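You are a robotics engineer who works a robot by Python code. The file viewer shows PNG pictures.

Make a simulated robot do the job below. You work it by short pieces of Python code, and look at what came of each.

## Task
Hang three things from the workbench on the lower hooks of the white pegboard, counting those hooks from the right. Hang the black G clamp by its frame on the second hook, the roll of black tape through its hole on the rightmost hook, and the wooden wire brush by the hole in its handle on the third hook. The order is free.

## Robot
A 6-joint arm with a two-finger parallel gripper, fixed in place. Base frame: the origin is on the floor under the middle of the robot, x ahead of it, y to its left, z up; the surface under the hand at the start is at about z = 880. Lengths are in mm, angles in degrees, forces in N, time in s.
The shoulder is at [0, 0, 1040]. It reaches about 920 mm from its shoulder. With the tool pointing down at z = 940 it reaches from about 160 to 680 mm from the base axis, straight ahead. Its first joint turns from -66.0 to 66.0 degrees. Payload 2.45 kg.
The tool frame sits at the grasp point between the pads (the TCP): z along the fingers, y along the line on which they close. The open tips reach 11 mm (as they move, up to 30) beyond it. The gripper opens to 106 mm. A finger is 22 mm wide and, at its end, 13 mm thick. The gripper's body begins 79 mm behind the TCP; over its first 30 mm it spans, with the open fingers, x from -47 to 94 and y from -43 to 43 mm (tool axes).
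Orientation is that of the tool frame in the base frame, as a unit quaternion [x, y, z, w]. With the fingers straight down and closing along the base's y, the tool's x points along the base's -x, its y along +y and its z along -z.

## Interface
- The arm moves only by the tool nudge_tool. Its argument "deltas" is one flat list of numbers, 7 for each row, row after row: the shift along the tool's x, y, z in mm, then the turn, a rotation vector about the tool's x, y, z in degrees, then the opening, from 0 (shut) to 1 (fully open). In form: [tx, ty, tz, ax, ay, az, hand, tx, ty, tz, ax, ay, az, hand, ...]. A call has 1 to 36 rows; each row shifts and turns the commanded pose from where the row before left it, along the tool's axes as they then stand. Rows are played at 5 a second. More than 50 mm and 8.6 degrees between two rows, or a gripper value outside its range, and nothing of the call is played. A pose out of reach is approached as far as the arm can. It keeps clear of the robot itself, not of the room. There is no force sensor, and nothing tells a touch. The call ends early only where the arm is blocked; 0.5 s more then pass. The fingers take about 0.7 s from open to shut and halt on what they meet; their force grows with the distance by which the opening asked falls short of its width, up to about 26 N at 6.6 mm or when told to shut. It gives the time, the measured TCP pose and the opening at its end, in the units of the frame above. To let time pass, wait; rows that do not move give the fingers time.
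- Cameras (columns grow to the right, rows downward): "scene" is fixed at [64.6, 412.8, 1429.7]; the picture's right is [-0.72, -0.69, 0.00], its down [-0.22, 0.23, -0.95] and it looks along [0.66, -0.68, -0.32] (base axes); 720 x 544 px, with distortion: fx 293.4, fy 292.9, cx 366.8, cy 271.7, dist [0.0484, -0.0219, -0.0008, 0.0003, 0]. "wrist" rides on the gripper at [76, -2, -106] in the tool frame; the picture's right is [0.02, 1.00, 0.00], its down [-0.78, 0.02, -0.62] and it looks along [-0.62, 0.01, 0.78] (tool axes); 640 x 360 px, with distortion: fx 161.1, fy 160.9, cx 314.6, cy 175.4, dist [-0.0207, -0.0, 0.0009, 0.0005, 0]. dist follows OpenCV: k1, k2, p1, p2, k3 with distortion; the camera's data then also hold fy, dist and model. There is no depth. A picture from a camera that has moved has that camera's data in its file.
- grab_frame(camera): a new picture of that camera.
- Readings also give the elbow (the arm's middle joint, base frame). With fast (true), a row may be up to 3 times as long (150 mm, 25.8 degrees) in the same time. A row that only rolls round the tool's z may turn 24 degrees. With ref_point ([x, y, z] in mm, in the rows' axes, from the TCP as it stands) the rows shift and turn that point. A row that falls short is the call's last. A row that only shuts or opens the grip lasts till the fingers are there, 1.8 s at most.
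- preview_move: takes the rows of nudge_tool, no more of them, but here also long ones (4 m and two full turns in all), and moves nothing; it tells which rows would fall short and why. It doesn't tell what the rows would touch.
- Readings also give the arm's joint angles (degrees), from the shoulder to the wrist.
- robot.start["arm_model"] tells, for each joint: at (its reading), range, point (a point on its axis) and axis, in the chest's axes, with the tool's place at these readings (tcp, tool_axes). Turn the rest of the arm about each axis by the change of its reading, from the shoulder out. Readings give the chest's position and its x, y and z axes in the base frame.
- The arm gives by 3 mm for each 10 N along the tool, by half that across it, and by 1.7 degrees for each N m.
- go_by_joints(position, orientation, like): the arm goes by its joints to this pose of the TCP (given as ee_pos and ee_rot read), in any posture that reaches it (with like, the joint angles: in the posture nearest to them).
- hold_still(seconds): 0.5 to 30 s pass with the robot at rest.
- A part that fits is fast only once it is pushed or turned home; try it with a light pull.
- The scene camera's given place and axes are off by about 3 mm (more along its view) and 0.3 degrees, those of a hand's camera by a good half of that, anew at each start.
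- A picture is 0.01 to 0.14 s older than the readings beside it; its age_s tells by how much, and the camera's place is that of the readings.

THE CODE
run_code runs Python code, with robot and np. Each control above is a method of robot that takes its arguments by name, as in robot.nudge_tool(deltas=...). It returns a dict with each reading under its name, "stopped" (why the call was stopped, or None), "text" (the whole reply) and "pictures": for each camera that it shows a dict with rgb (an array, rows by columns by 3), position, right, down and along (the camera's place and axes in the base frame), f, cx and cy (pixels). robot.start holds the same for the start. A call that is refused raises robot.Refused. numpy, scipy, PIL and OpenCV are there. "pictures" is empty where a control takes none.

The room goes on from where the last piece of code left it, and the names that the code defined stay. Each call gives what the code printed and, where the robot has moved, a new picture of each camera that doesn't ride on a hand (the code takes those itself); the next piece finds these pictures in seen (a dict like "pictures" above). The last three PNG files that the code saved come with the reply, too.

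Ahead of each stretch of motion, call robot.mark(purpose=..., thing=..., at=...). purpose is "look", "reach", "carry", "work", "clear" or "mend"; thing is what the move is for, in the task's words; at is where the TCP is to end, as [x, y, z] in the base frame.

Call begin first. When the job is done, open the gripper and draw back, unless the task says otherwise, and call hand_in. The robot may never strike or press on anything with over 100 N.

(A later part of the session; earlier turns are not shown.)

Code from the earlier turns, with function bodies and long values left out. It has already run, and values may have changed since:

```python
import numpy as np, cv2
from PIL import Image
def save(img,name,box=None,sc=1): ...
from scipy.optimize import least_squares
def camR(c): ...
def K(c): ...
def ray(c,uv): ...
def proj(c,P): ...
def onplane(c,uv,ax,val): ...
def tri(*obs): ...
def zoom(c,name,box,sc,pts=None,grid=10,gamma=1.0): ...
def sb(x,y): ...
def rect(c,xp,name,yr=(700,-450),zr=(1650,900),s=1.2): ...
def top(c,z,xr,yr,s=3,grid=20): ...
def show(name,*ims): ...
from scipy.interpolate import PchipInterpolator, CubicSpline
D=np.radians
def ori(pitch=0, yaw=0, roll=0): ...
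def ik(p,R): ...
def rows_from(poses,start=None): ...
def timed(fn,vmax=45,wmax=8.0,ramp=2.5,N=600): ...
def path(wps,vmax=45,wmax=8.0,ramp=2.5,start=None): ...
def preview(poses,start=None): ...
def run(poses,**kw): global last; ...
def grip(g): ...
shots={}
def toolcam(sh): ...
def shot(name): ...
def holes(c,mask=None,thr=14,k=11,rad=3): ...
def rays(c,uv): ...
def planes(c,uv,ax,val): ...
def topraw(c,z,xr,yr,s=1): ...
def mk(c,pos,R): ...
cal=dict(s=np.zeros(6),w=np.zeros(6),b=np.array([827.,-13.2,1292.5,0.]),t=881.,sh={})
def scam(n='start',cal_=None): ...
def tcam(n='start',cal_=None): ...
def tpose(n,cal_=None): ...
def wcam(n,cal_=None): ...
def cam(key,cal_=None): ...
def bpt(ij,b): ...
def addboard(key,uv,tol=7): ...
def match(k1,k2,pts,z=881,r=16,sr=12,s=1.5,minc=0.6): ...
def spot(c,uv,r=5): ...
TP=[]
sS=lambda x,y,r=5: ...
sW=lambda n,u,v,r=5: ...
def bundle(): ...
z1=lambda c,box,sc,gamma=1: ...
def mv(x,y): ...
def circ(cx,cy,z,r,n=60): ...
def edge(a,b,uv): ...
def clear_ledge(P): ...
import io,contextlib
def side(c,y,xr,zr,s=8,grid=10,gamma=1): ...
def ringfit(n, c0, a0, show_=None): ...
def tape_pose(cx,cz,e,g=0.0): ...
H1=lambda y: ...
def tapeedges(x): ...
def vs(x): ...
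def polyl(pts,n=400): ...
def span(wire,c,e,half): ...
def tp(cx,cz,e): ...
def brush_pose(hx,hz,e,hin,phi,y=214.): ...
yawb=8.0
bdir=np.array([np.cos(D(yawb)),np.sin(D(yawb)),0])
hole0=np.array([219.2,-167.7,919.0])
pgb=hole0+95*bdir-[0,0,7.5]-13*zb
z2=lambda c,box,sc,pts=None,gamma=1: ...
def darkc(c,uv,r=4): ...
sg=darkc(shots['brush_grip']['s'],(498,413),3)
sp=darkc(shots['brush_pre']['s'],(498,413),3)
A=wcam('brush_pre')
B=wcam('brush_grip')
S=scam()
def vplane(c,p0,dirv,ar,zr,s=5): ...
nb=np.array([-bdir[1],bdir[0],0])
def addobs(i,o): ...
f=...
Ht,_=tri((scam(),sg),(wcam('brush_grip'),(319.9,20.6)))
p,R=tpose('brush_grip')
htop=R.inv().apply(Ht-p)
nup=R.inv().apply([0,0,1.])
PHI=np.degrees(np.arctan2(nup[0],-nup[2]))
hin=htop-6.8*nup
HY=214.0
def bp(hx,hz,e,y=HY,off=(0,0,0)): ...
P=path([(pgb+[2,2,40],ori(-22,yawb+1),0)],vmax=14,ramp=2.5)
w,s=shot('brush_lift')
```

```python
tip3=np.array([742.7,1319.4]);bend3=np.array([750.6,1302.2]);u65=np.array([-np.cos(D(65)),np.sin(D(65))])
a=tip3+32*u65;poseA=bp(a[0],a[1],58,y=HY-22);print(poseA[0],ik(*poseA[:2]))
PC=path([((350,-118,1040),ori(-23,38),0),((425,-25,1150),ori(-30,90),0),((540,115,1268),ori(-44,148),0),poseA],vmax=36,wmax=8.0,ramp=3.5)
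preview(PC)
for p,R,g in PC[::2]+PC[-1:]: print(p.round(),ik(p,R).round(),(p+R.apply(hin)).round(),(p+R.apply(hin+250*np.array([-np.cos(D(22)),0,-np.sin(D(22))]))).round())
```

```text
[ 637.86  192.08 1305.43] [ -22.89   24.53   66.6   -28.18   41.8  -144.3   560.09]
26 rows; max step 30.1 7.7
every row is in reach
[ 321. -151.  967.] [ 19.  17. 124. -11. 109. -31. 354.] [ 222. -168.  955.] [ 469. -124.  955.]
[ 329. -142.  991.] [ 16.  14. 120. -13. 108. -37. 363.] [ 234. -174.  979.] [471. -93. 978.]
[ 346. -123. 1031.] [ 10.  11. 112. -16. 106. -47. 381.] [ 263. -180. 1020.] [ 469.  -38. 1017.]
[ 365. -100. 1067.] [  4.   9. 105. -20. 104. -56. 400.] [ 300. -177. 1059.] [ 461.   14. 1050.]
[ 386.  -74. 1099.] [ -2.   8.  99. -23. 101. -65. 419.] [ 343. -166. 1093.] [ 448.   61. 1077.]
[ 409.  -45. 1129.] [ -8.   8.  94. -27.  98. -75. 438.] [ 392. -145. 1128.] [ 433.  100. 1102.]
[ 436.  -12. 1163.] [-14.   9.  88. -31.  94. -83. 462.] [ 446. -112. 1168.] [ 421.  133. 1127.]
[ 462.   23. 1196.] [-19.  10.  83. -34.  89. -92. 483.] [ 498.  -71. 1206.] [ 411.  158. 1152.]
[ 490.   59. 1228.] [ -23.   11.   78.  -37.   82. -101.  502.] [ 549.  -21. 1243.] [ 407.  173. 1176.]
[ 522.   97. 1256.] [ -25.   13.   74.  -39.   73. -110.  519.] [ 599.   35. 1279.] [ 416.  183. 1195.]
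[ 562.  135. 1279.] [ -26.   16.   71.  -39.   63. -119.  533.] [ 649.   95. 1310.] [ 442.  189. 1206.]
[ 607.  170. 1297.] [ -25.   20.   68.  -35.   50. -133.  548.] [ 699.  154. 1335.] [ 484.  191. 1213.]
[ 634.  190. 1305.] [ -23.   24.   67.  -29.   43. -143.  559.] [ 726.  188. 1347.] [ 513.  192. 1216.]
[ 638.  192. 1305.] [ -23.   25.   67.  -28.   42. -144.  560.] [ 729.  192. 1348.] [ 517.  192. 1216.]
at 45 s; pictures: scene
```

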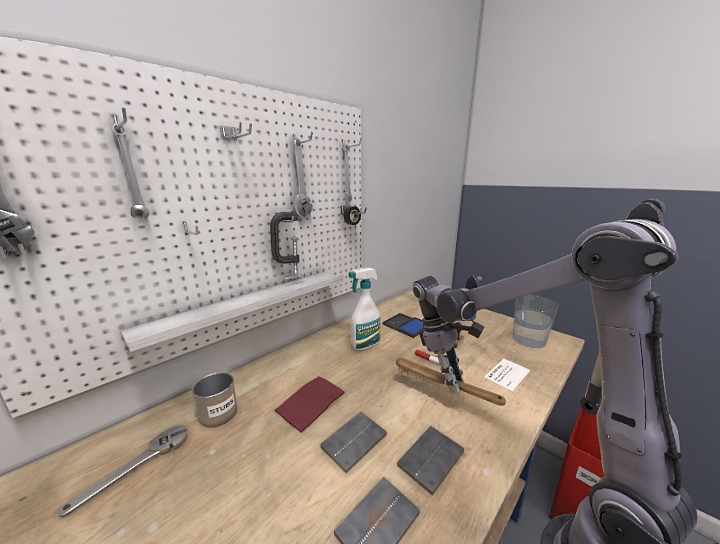

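```python
run(PC)
w,s=shot('brush_A')
save(w['rgb'],'a.png',sc=2)
h=holes(w,k=19,rad=5);h=h[(h[:,1]<130)&(np.abs(h[:,0]-320)>35)];addboard('brush_A',h,4)
with contextlib.redirect_stdout(io.StringIO()) as f: bundle()
print([l for l in f.getvalue().split('\n') if l.startswith('brush_A')],cal['w'],cal['b'],cal['sh']['brush_A'])
W=wcam('brush_A')
H3=np.array([[tip3[0],HY,tip3[1]],[bend3[0],HY,bend3[1]],[770,HY,1300.9],[790,HY,1299.5]])
print(proj(W,H3))
Image.fromarray(z2(w,(290,0,380,80),12,pts=proj(W,H3),gamma=0.9)).save('b.png')
zoom(s,'c.png',(150,170,290,300),7)
```

```text
time: 51.1
ee_pos: [638.3, 192.1, 1305.5]
ee_rot: [0.889, 0.001, 0.457, 0.0]
width: 19.5
joint angles: [-22.9, 24.3, 0.0, 66.8, -28.3, 41.5, -144.4]
elbow: [119.6, 49.4, 1324.7]
joints allow a turn about the tool's z of: [310.0, -20.0]
chest position: [-0.6, -0.8, 1040.2]
chest axes: [[1.0, 0.0, 0.0], [0.0, 1.0, 0.0], [0.0, 0.0, 1.0]]
pos err [0.44 0.02 0.07] rot err [-0.05, -0.39, 0.1]
brush_A 173 offset [ 0.59 -3.75]
['brush_A 173 rms [0.36 0.24] [ 0.01 -0.01]'] [-0.33 -1.4  -0.47 -0.15 -0.07  0.1 ] [ 826.17  -14.4  1291.77   -0.01] [ 0.16 -0.15  1.    0.03 -0.14 -0.01]
[[293.41  53.99]
 [295.52  64.65]
 [296.44  52.14]
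 [297.32  40.36]]
at 51 s; pictures: scene, zz.png, b.png, c.png
```

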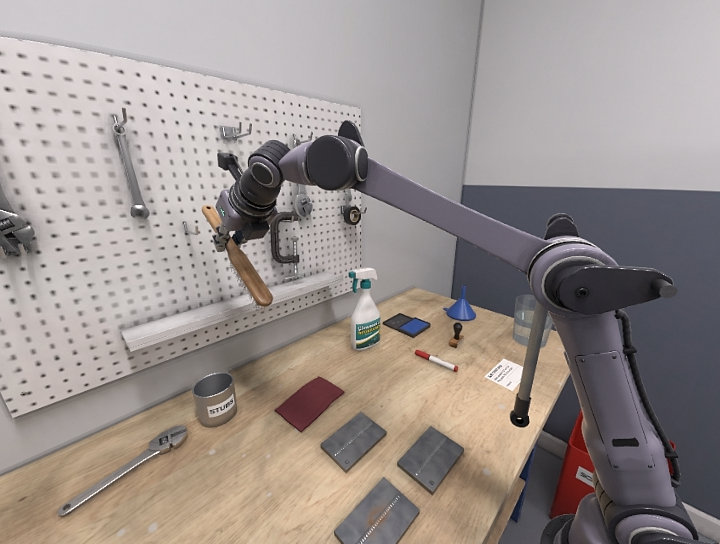

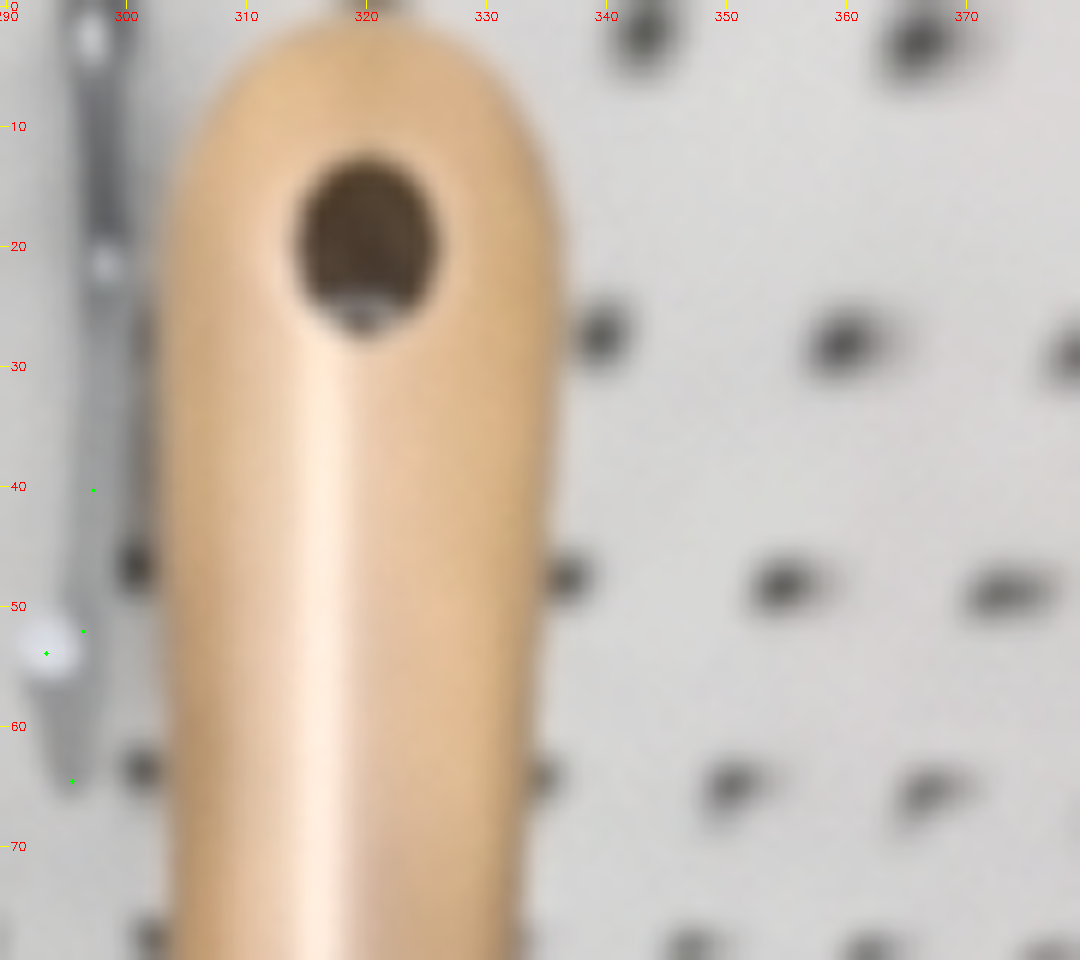

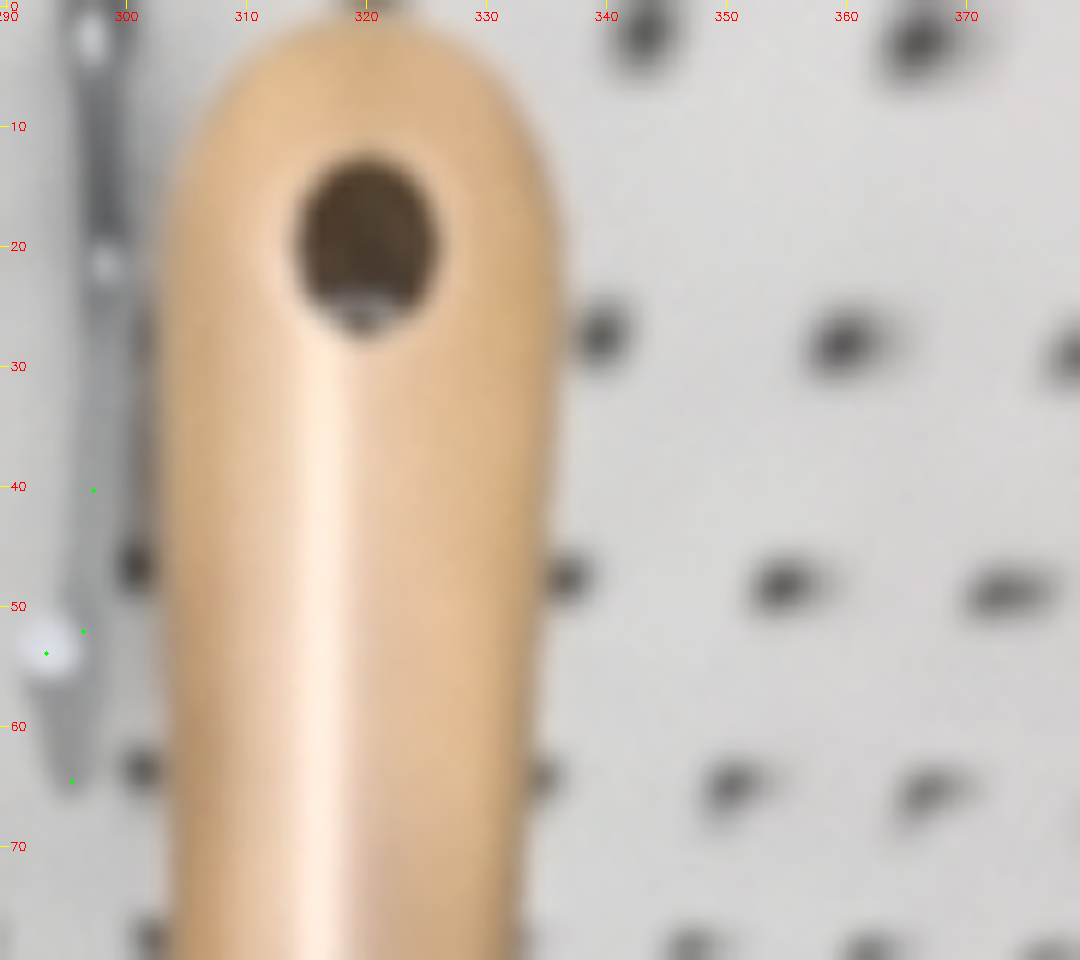

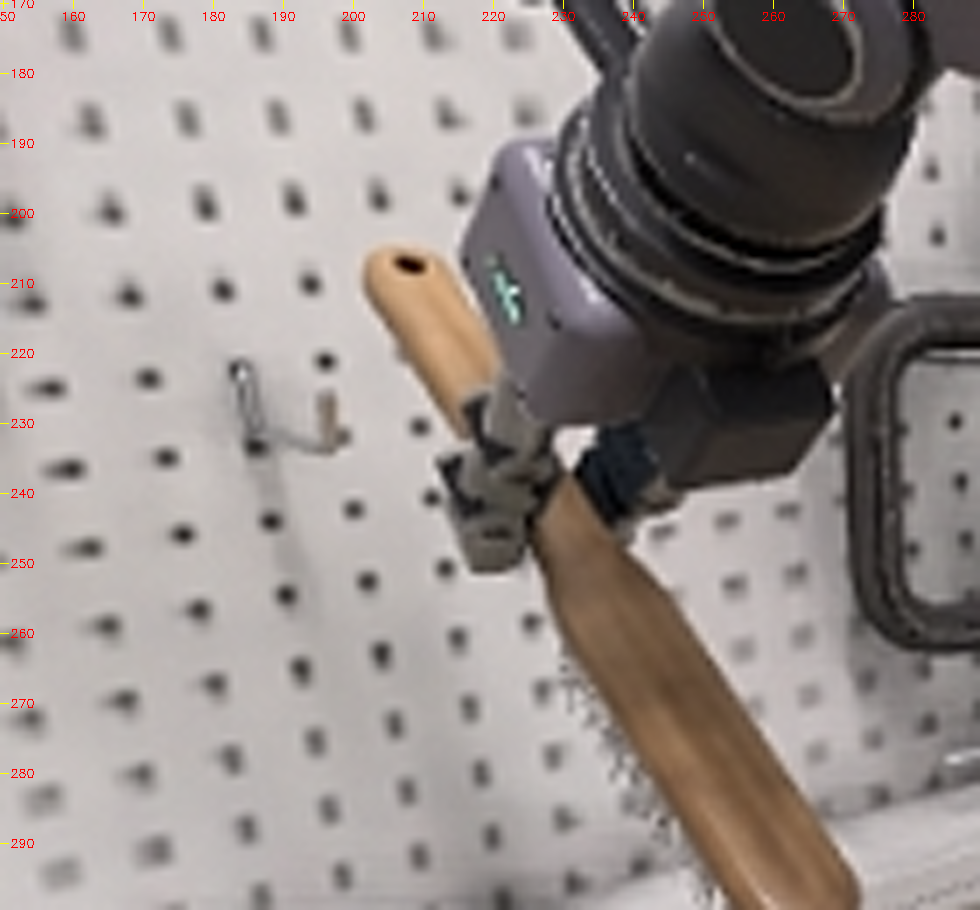

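```python
from scipy.ndimage import map_coordinates
def holefit(n,init=(320,20,6,7.8)):
    g=shots[n]['w']['rgb'].astype(np.float32)[...,0];th=np.linspace(0,2*np.pi,48,endpoint=False);x=np.array(init,float)
    for it in range(2):
        pts=[]
        for t in th:
            if np.sin(t)>0.55: continue
            rr=np.linspace(0.55,1.45,46);uv=x[:2]+np.outer(rr,[x[2]*np.cos(t),x[3]*np.sin(t)])
            I=map_coordinates(g,uv[:,::-1].T,order=3,mode='nearest');I=(I/255)**1.0;hh=(I[:6].mean()+I[-6:].mean())/2;k=np.argmax(I>hh)
            k=max(k,1);f=(hh-I[k-1])/(I[k]-I[k-1]+1e-9);pts.append(uv[k-1]+f*(uv[k]-uv[k-1]))
        pts=np.array(pts)
        x=least_squares(lambda q:np.r_[np.hypot((pts[:,0]-q[0])/q[2],(pts[:,1]-q[1])/q[3])-1,(q[3]/q[2]-1.3)*3],x).x
    return x
for n in('brush_grip','brush_lift','brush_A'): print(n,holefit(n))
sA=darkc(shots['brush_A']['s'],(208,207.3),3)
hA=holefit('brush_A');hG=holefit('brush_grip')
HtA,e_=tri((scam(),sA),(wcam('brush_A'),hA[:2]));p,R=tpose('brush_A');print('A',HtA,e_,R.inv().apply(HtA-p))
HtG,e_=tri((scam(),sg),(wcam('brush_grip'),hG[:2]));p,R=tpose('brush_grip');print('G',HtG,e_,R.inv().apply(HtG-p))
A_,B_,C_=wcam('clamp_hook_pre'),wcam('clamp_hook_pre2'),wcam('clamp_on');W=wcam('brush_A')
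print('tip',*tri((W,(293.5,53.3)),(A_,(483.7,192.9)),(B_,(488,197))))
print('tip scene',*tri((W,(293.5,53.3)),(scam(),(196.3,225.6))))
# centre line of the wire in the side views
def prof(c,y,p0,dirv,ss):
    g=c['rgb'].astype(np.float32).mean(2);nrm=np.array([-dirv[1],dirv[0]]);tt=np.linspace(-6,6,121);out=[]
    for s_ in ss:
        q=p0+s_*dirv+np.outer(tt,nrm);uv=proj(c,np.c_[q[:,0],np.full(len(q),y),q[:,1]]);I=map_coordinates(g,uv[:,::-1].T,order=3)
        lo=I[45:76].mean();a=(np.median(I[:20])+lo)/2;b=(np.median(I[-20:])+lo)/2
        i=60
        while i>0 and I[i]<a:i-=1
        j=60
        while j<120 and I[j]<b:j+=1
        out.append((s_,(tt[i]+tt[j])/2,tt[j]-tt[i]))
    return np.array(out)
y3=cal['b'][1]+9*25.4;print('grid y',y3)
u4=np.array([np.cos(D(4)),-np.sin(D(4))])
for n in('clamp_on','clamp_rel'):
    c=wcam(n);print(n,'tip leg',prof(c,y3,bend3,u65,[4,6,8,10]).tolist().__repr__()[:0],prof(c,y3,bend3,u65,[4,6,8,10]).round(2).tolist(),'shank',prof(c,y3,bend3,u4,[5,8,26,45,50,55]).round(2).tolist())
Image.fromarray(np.vstack([side(wcam(n),y3,(735,775),(1295,1325),16,grid=5) for n in ('clamp_on','clamp_rel')])).save('a.png')
```

```text
brush_grip [320.13  20.68   5.84   7.58]
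brush_lift [320.06  20.62   5.85   7.6 ]
brush_A [320.1   20.2    5.82   7.54]
A [ 725.05  191.54 1356.61] [0.19 0.19] [91.63  0.34 41.17]
G [ 218.03 -166.99  918.53] [0.18 0.18] [91.58  0.48 42.5 ]
tip [ 742.65  214.44 1319.31] [0.83 0.87 0.36]
tip scene [ 743.18  214.06 1319.86] [0.21 0.21]
grid y 214.20380110405554
clamp_on tip leg  [[4.0, 0.0, 5.6], [6.0, -0.2, 5.6], [8.0, -0.65, 5.5], [10.0, -1.3, 2.6]] shank [[5.0, -0.55, 5.5], [8.0, -0.45, 5.5], [26.0, -1.6, 3.2], [45.0, -0.45, 5.3], [50.0, -0.2, 5.4], [55.0, -0.25, 5.5]]
clamp_rel tip leg  [[4.0, 0.0, 5.4], [6.0, -0.3, 5.4], [8.0, -1.45, 2.9], [10.0, -1.4, 2.8]] shank [[5.0, -0.4, 5.8], [8.0, -0.5, 5.6], [26.0, -0.25, 6.1], [45.0, -0.6, 5.2], [50.0, -0.2, 5.6], [55.0, -0.25, 5.7]]
at 51 s; pictures: a.png
```

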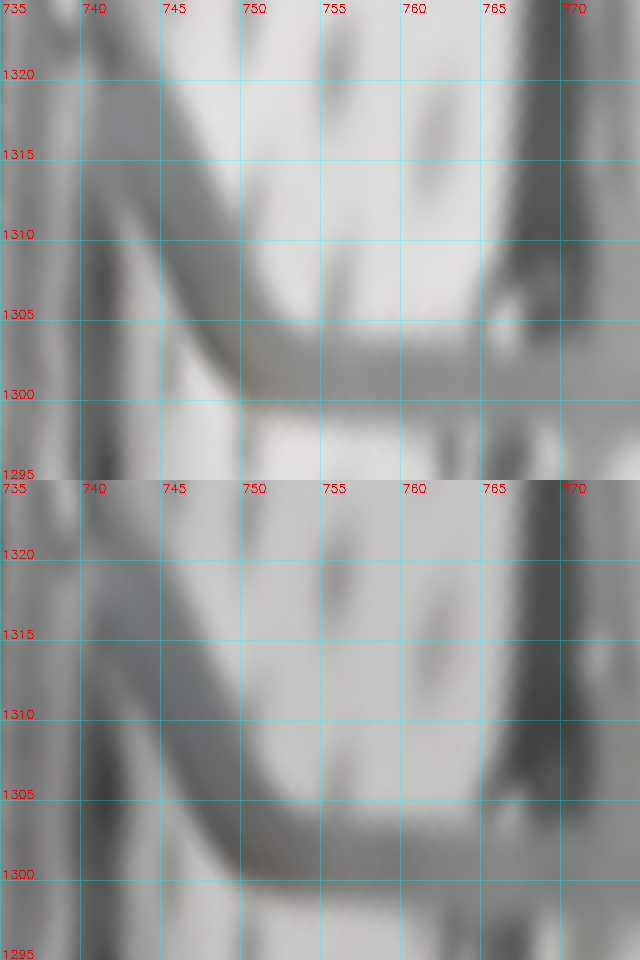

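```python
PHI=21.6;nup=np.array([np.sin(D(PHI)),0,-np.cos(D(PHI))]);htop=np.array([91.6,0.35,41.5]);hin=htop-6.7*nup
HY=214.2;tip3=np.array([742.9,1319.5]);bend3=np.array([750.8,1301.8]);u65=(tip3-bend3)/np.linalg.norm(tip3-bend3);print(np.degrees(np.arctan2(u65[1],-u65[0])))
def bp(hx,hz,e,y=None,off=(0,0,0)):
    R=ori(-(90-e+PHI),180);return (np.array([hx,HY if y is None else y,hz])+off-R.apply(hin),R,0.0)
def fixpose(n,vmax=140):
    # pose of this shot alone, from the board's holes
    w=shots[n]['w'];h=holes(w,k=19,rad=5);h=h[(np.abs(h[:,0]-320)>35)&((h[:,1]<130)|((np.abs(h[:,0]-318)>70)&(h[:,1]<vmax)))]
    c=wcam(n);P=planes(c,h,0,cal['b'][0]);f=(P[:,1:]-cal['b'][1:3])/25.4
    ok=(P[:,1]>-350)&(P[:,1]<540)&(P[:,2]>1130)&(P[:,2]<1600)
    off=np.angle(np.exp(2j*np.pi*f[ok]).mean(0))/2/np.pi;ij=np.round(f-off);ok&=np.linalg.norm(f-off-ij,axis=1)*25.4<4
    uv,X=h[ok],bpt(ij[ok],cal['b'])
    def res(e):
        cal['sh'][n]=e;return np.r_[(proj(wcam(n),X)-uv).ravel()/(0.5*max(1,np.sqrt(len(uv)/60))),e/[1.5,1.5,1.5,.3,.3,.3]]
    so=least_squares(res,np.zeros(6),loss='soft_l1',f_scale=1.0);res(so.x)
    p,R=tpose(n);sh=shots[n];err=p+R.apply(hin)-(sh['cp']+sh['cR'].apply(hin))
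    print(n,len(uv),'rms',(proj(wcam(n),X)-uv).std(0),'pose err',so.x,'hole at',p+R.apply(hin),'hole err',err);return err
fixpose('brush_A')
a=tip3+19*u65;b=tip3+10.7*u65
P=path([bp(a[0],a[1],61.5,y=HY-2,off=(0,0,-0.6)),bp(b[0],b[1],63,off=(0,0,-0.6))],vmax=9,wmax=3,ramp=2)
preview(P);print(ik(*P[-1][:2]))
run(P)
w,s=shot('brush_B');errB=fixpose('brush_B');print('want',b,holefit('brush_B'))
show('b.png',z2(w,(280,0,360,70),9,gamma=0.9),z2(s,(170,200,240,270),9))
```

```text
65.94747058695128
brush_A 168 rms [0.44 0.27] pose err [ 0.27 -0.13  1.05  0.03 -0.11 -0.01] hole at [ 729.04  191.55 1350.75] hole err [ 0.19 -0.18  1.23]
6 rows; max step 7.1 1.7
every row is in reach
[ -24.34   32.86   60.75  -25.06   46.89 -145.63  582.35]
time: 52.5
ee_pos: [644.2, 214.2, 1295.3]
ee_rot: [0.911, 0.0, 0.412, 0.001]
width: 19.5
joint angles: [-24.3, 32.9, 0.0, 60.6, -25.0, 46.7, -145.7]
elbow: [151.5, 68.6, 1301.6]
joints allow a turn about the tool's z of: [310.0, -20.0]
chest position: [-0.7, -0.8, 1040.2]
chest axes: [[1.0, 0.0, 0.0], [0.0, 1.0, 0.0], [0.0, 0.0, 1.0]]
pos err [ 0.41 -0.35  1.93] rot err [-0.1, -0.07, -0.05]
brush_B 137 rms [0.37 0.18] pose err [ 0.11  0.07  0.91  0.07 -0.13  0.2 ] hole at [ 738.57  214.56 1329.8 ] hole err [0.03 0.36 1.13]
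want [ 738.54 1329.27] [320.11  20.14   5.85   7.58]
at 53 s; pictures: scene, zz.png, b.png
```

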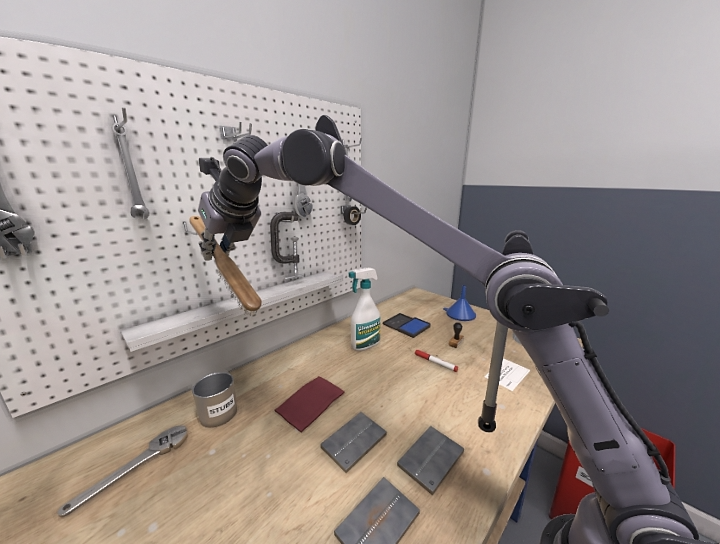

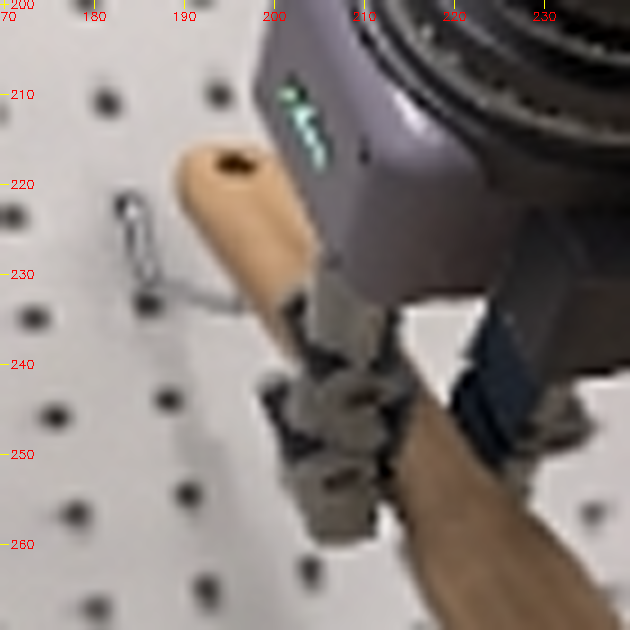

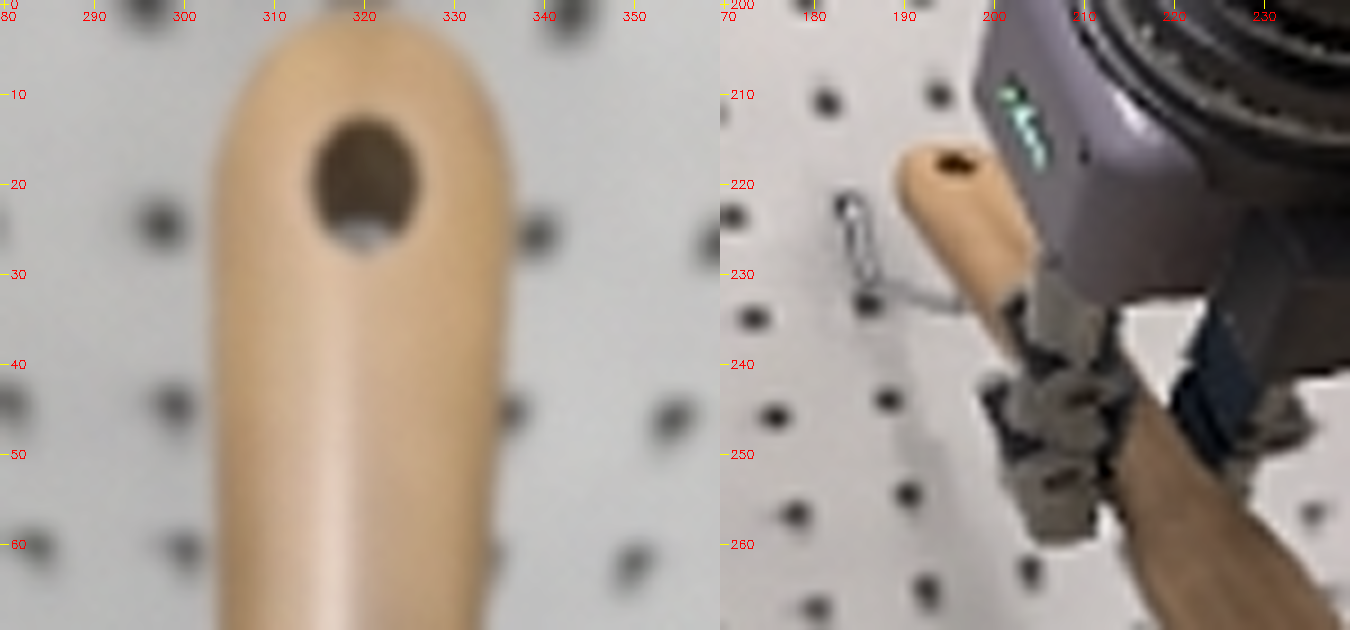

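```python
root3=bend3+70*u4
def wire(Rb_=3.0):
    be=np.arccos(u65@-u4)/2;d=Rb_*np.tan(be);a=bend3+d*u65;b=bend3+d*u4
    t=np.linspace(0,1,9)[:,None];arc=(1-t)**2*a+2*t*(1-t)*bend3+t**2*b
    return polyl(np.vstack([tip3,arc,root3]),900)
wire3,s3=wire()
def clr(c,e,t=13.4,Dh=8.0,r=2.25):
    u=np.array([-np.cos(D(e)),np.sin(D(e))]);v=np.array([np.sin(D(e)),np.cos(D(e))]);d=wire3-c;a=d@u;b=d@v
    m=np.hypot(a,b)<13;a,b=a[m],b[m];du=np.clip(np.abs(a)-t/2,0,None)
    f=lambda g:np.where(du>0,np.hypot(du,np.clip(g,0,None)),g).min()-r
    return f(Dh/2-b),f(Dh/2+b)
sb_=s3[np.argmin(np.linalg.norm(wire3-bend3,axis=1))];print(sb_)
def best(s,e):
    c0=np.array([np.interp(s,s3,wire3[:,0]),np.interp(s,s3,wire3[:,1])]);v=np.array([np.sin(D(e)),np.cos(D(e))])
    os=np.arange(-3,3,0.05);k=np.argmax([min(clr(c0+o*v,e)) for o in os]);return c0+os[k]*v,min(clr(c0+os[k]*v,e))
for ds in np.arange(-12,13,1.5):
    es=np.arange(4,68,1.);r=[best(sb_+ds,e)[1] for e in es];k=np.argmax(r);print(ds,es[k],round(r[k],2),best(sb_+ds,es[k])[0])
```

```text
19.215159300476817
-12.0 66.0 1.74 [ 745.84 1312.91]
-10.5 66.0 1.74 [ 746.45 1311.54]
-9.0 66.0 1.74 [ 747.06 1310.17]
-7.5 61.0 1.13 [ 747.76 1308.85]
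-6.0 55.0 0.61 [ 748.49 1307.58]
-4.5 50.0 0.23 [ 749.36 1306.45]
-3.0 45.0 -0.04 [ 750.25 1305.44]
-1.5 40.0 -0.18 [ 751.19 1304.59]
0.0 35.0 -0.2 [ 752.19 1303.78]
1.5 30.0 -0.17 [ 753.27 1303.08]
3.0 25.0 -0.03 [ 754.41 1302.53]
4.5 20.0 0.22 [ 755.67 1302.04]
6.0 15.0 0.6 [ 757.02 1301.61]
7.5 9.0 1.13 [ 758.47 1301.36]
9.0 4.0 1.75 [ 759.95 1301.16]
10.5 4.0 1.75 [ 761.45 1301.06]
12.0 4.0 1.75 [ 762.94 1300.95]
at 53 s; pictures: none, as the robot has not moved
```

```python
off=np.array([0,-0.3,-1.1])
P=path([bp(741.0,1323.8,63.5,off=off),bp(747.0,1310.3,63,off=off)],vmax=3.5,wmax=2,ramp=1.5)
preview(P)
run(P)
w,s=shot('brush_C');errC=fixpose('brush_C');print(holefit('brush_C'))
W=wcam('brush_C');print('tip predicted',proj(W,[tip3[0],HY,tip3[1]]))
def look(n):
    sh=shots[n];a=z2(sh['w'],(290,0,350,55),12,gamma=0.9);b=z2(sh['s'],(172,210,227,265),12);show('b.png',a,b)
look('brush_C')
```

```text
8 rows; max step 3.2 0.3
every row is in reach
time: 54.6
ee_pos: [652.2, 214.2, 1273.8]
ee_rot: [0.913, 0.002, 0.407, -0.001]
width: 19.5
joint angles: [-23.8, 32.7, 0.0, 64.7, -24.1, 47.0, -146.7]
elbow: [153.3, 68.5, 1303.5]
joints allow a turn about the tool's z of: [310.0, -20.0]
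chest position: [-0.7, -0.8, 1040.2]
chest axes: [[1.0, 0.0, 0.0], [0.0, 1.0, 0.0], [0.0, 0.0, 1.0]]
pos err [-0.05 -0.05 -0.1 ] rot err [0.01, 0.55, 0.26]
brush_C 143 rms [0.4  0.27] pose err [-0.15 -0.56  0.11  0.1   0.4   0.16] hole at [ 747.1   213.54 1308.64] hole err [ 0.1  -0.36 -0.56]
[320.16  23.03   6.37   8.36]
tip predicted [319.17  13.28]
at 55 s; pictures: scene, zz.png, b.png
```

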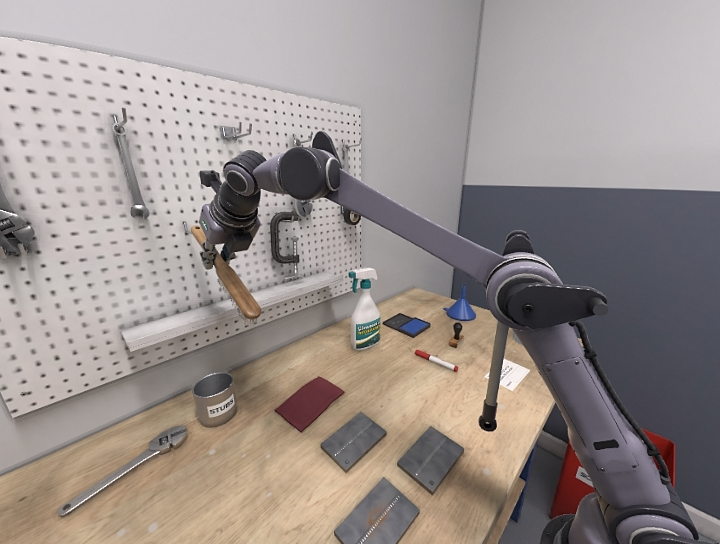

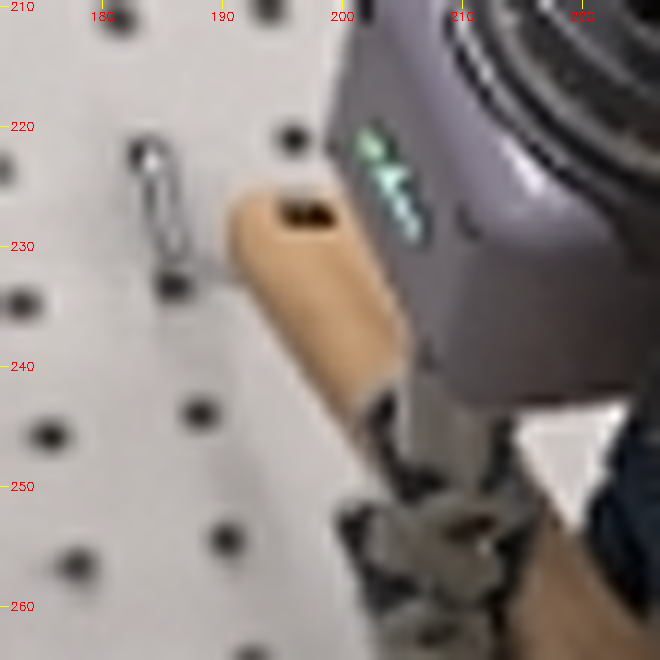

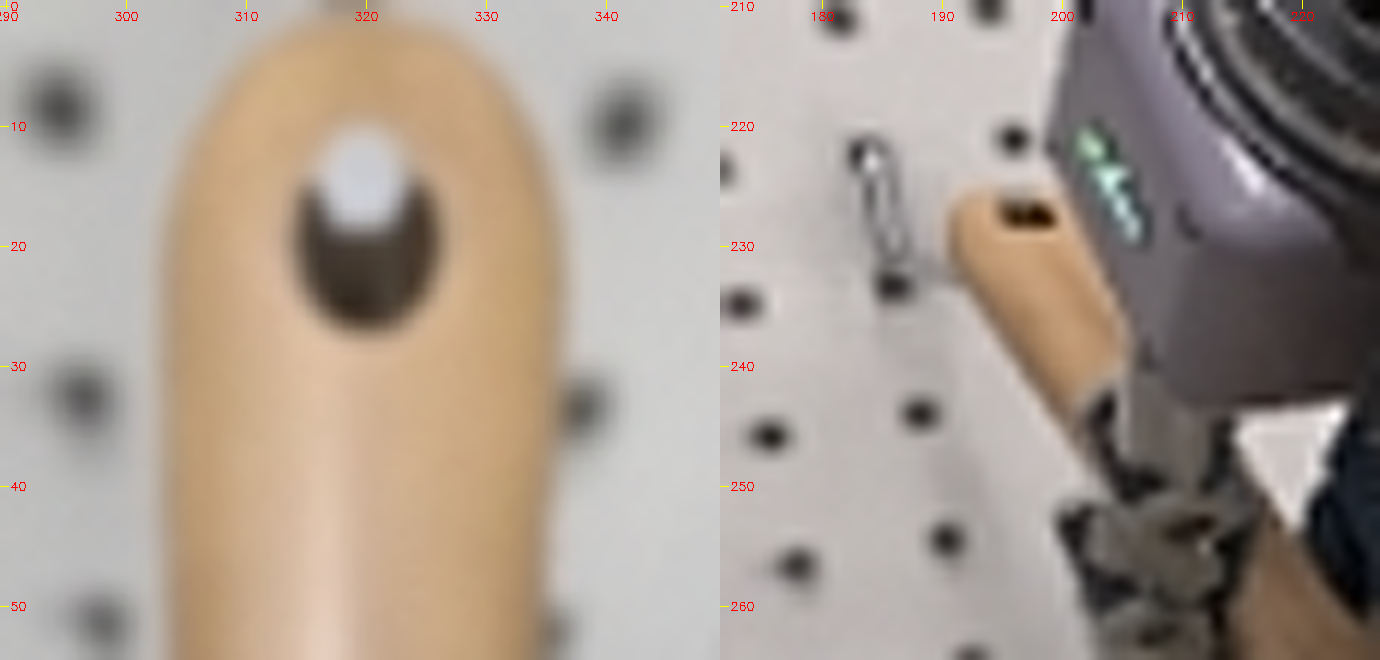

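```python
tab=[(747.76,1308.85,60),(748.49,1307.58,55),(749.36,1306.45,50),(750.25,1305.44,45),(751.19,1304.59,40),(752.19,1303.78,35),(753.27,1303.08,30),(754.41,1302.53,25),(755.67,1302.04,20),(757.3,1301.55,16),(760,1301.1,15),(764,1300.6,15)]
def arc(e0,e1,step=2.0,off=(0,0,0),de=0):
    T_=np.array([(747.2,1309.6,63)]+tab[:10])[::-1];fx=PchipInterpolator(T_[:,2],T_[:,0]);fz=PchipInterpolator(T_[:,2],T_[:,1])
    n=int(np.ceil(abs(e1-e0)/step))+1;v=np.ones(n);v[0]=v[-1]=0.5;es=e0+(e1-e0)*np.cumsum(v)/v.sum()
    return [bp(float(fx(e)),float(fz(e)),e+de,off=off) for e in es]
P=arc(63,36,2.2,off=(0,0.1,0))
preview(P)
run(P)
w,s=shot('brush_D');errD=fixpose('brush_D')
W=wcam('brush_D');print('tip predicted',proj(W,[tip3[0],HY,tip3[1]]))
look('brush_D');save(w['rgb'],'a.png',sc=2)
```

```text
14 rows; max step 4.3 2.1
every row is in reach
time: 57.8
ee_pos: [683.8, 214.5, 1229.6]
ee_rot: [0.792, 0.0, 0.611, 0.0]
width: 19.5
joint angles: [-24.7, 24.0, 0.0, 97.5, -57.8, 28.5, -118.9]
elbow: [113.4, 51.5, 1322.9]
joints allow a turn about the tool's z of: [290.0, -50.0]
chest position: [-0.7, -0.8, 1040.2]
chest axes: [[1.0, 0.0, 0.0], [0.0, 1.0, 0.0], [0.0, 0.0, 1.0]]
pos err [ 0.21 -0.15  0.13] rot err [0.0, 0.3, 0.0]
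brush_D 162 rms [0.51 0.34] pose err [ 0.37 -0.82  0.51  0.02  0.41  0.06] hole at [ 752.89  213.52 1303.94] hole err [ 0.91 -0.78  0.01]
tip predicted [319.77  -3.85]
at 58 s; pictures: scene, zz.png, b.png, a.png
```

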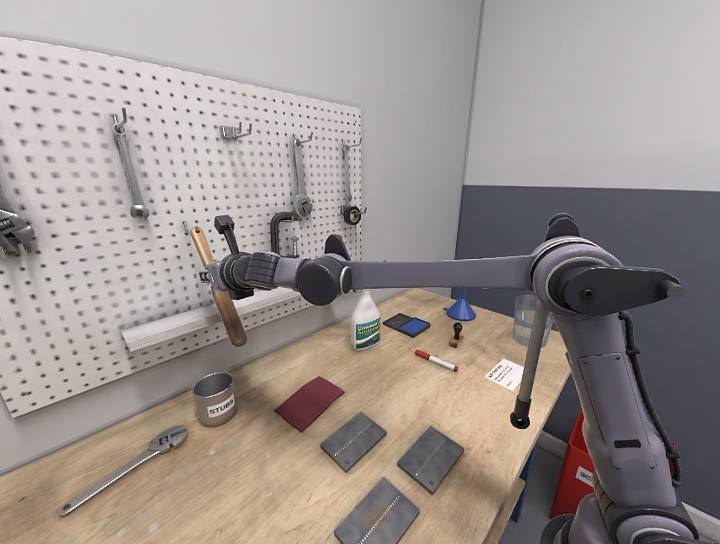

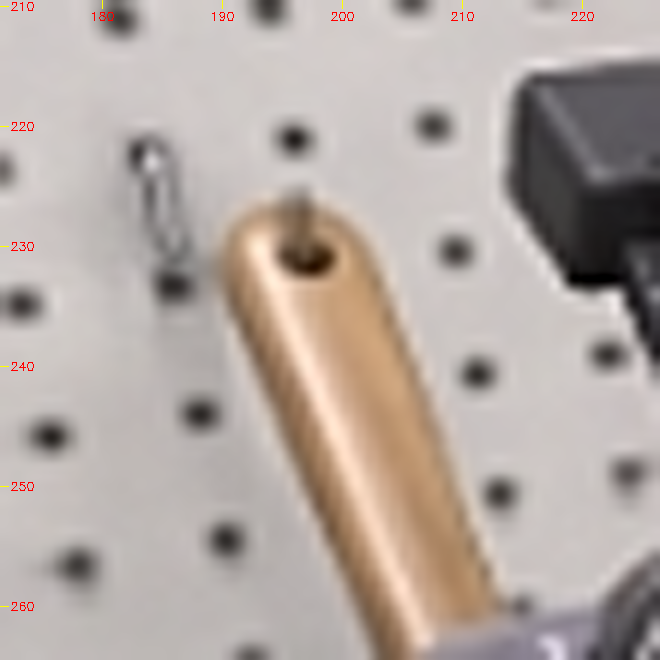

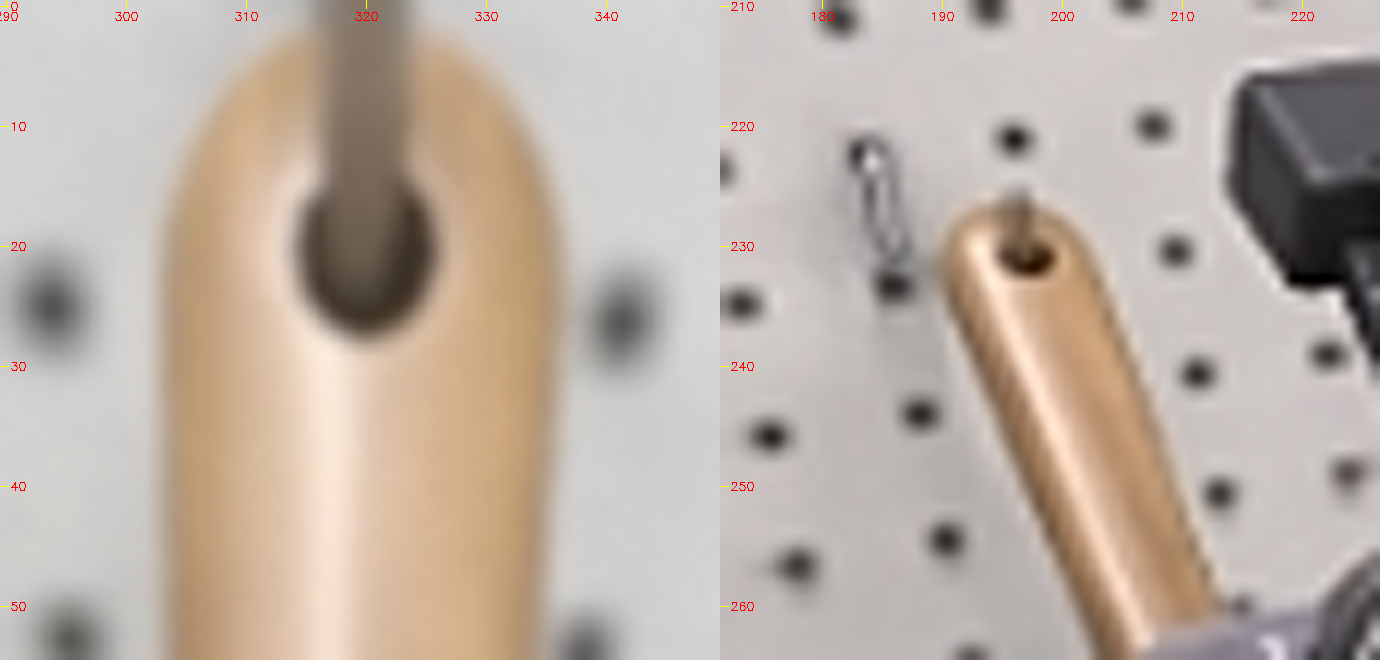

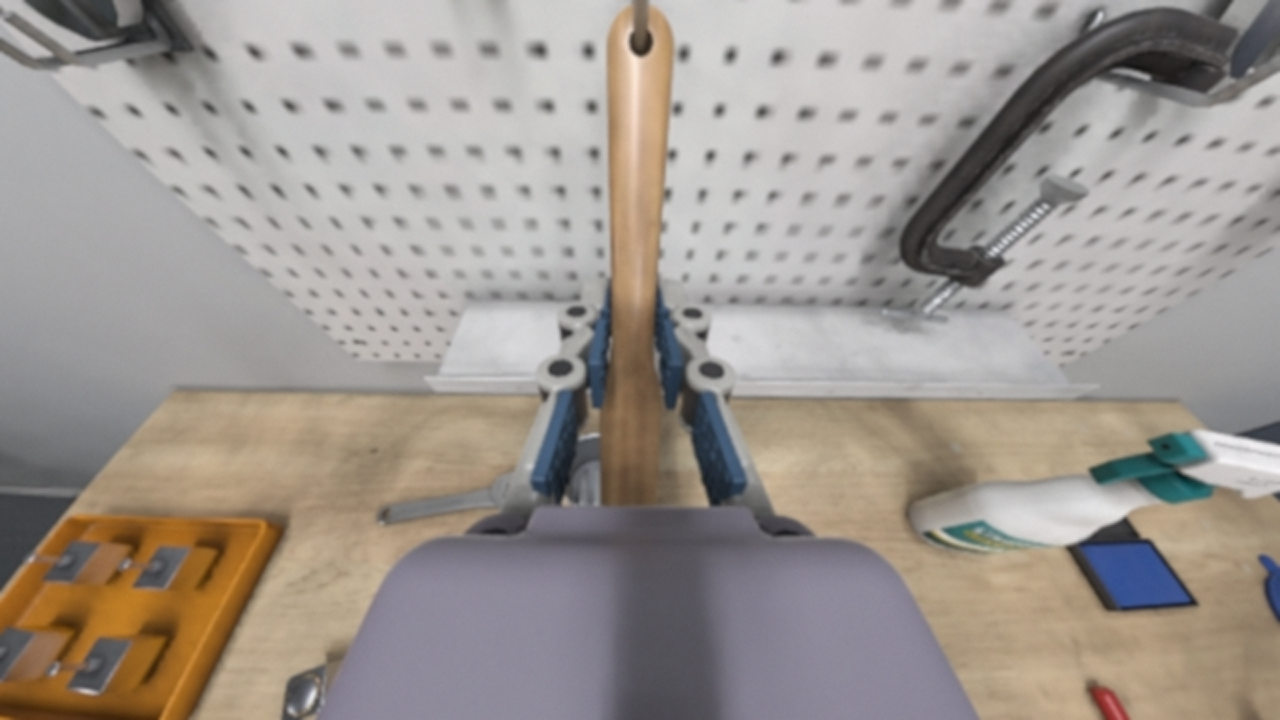

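```python
W=wcam('brush_D');S=scam();w=shots['brush_D']['w']
show('b.png',z2(w,(200,140,260,205),10),z2(w,(495,145,560,210),10))
for k,a,b in [('lip top L',(126.5,342),(212.5,188.3)),('lip bottom L',(130,351.5),(217,195)),('lip top R',(342.5,274.5),(550,192.5)),('lip bottom R',(342.5,281),(540,199))]: print(k,*tri((S,a),(W,b)))
```

```text
lip top L [ 730.55  370.21 1119.69] [0.87 0.87]
lip bottom L [ 728.68  370.33 1100.54] [0.53 0.53]
lip top R [ 728.25 -168.17 1121.18] [1.11 1.11]
lip bottom R [ 725.32 -166.13 1102.77] [3.44 3.44]
at 58 s; pictures: zz.png, b.png
```

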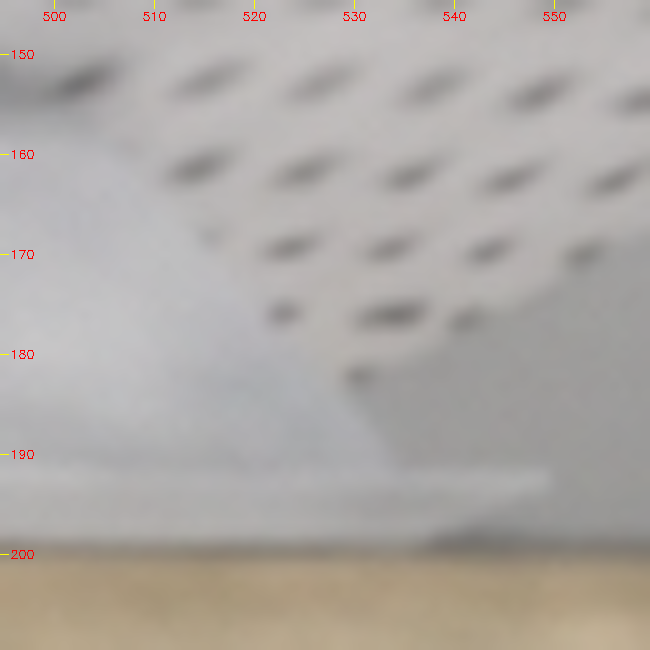

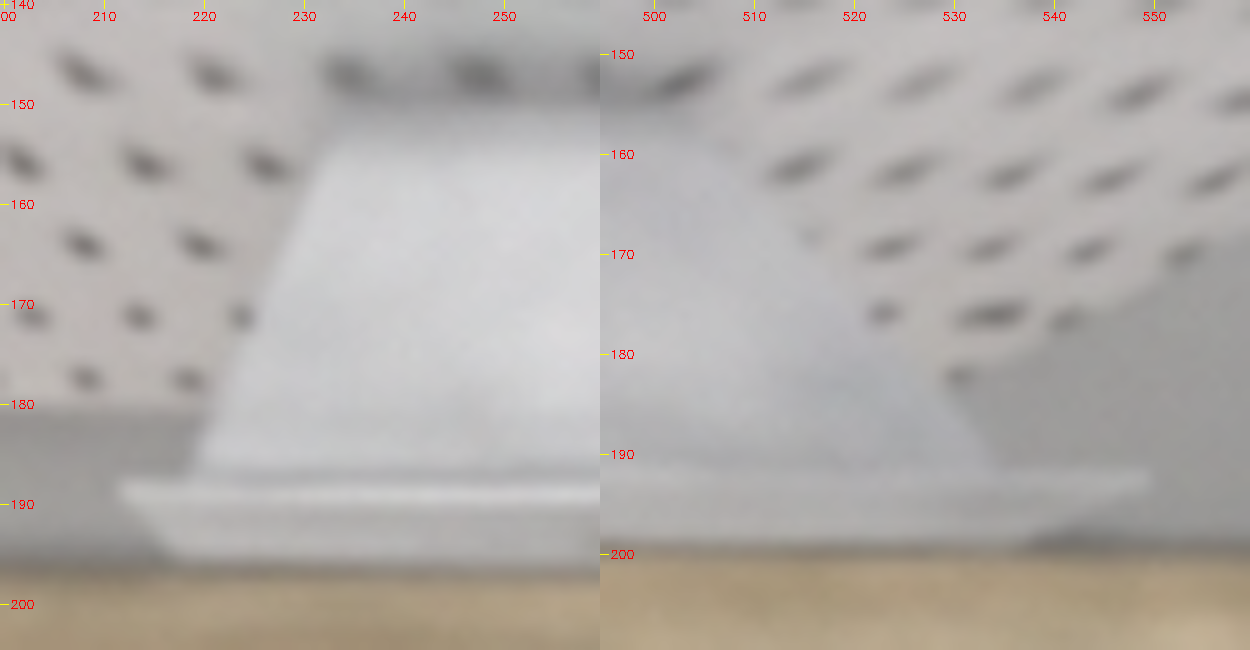

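```python
P=arc(36,20.5,2.0,off=(-0.3,0.4,0))
robot.mark(purpose='carry',thing='wooden wire brush',at=P[-1][0].round().tolist())
preview(P)
run(P)
w,s=shot('brush_E');errE=fixpose('brush_E')
look('brush_E');save(w['rgb'],'a.png',sc=2)
zoom(s,'c.png',(160,210,280,370),6)
```

```text
9 rows; max step 3.9 1.9
every row is in reach
time: 59.9
ee_pos: [709.9, 215.1, 1212.7]
ee_rot: [0.699, 0.003, 0.715, 0.0]
width: 19.5
joint angles: [-23.9, 30.7, 0.0, 110.4, -92.9, 23.7, -87.5]
elbow: [144.6, 63.7, 1307.7]
joints allow a turn about the tool's z of: [260.0, -80.0]
chest position: [-0.7, -0.8, 1040.2]
chest axes: [[1.0, 0.0, 0.0], [0.0, 1.0, 0.0], [0.0, 0.0, 1.0]]
pos err [0.69 0.15 0.64] rot err [-0.25, -0.2, 0.24]
brush_E 117 rms [0.38 0.35] pose err [ 0.46 -0.63  0.09 -0.15 -0.06  0.29] hole at [ 755.59  214.44 1302.23] hole err [ 0.37 -0.16  0.13]
at 60 s; pictures: scene, b.png, a.png, c.png
```

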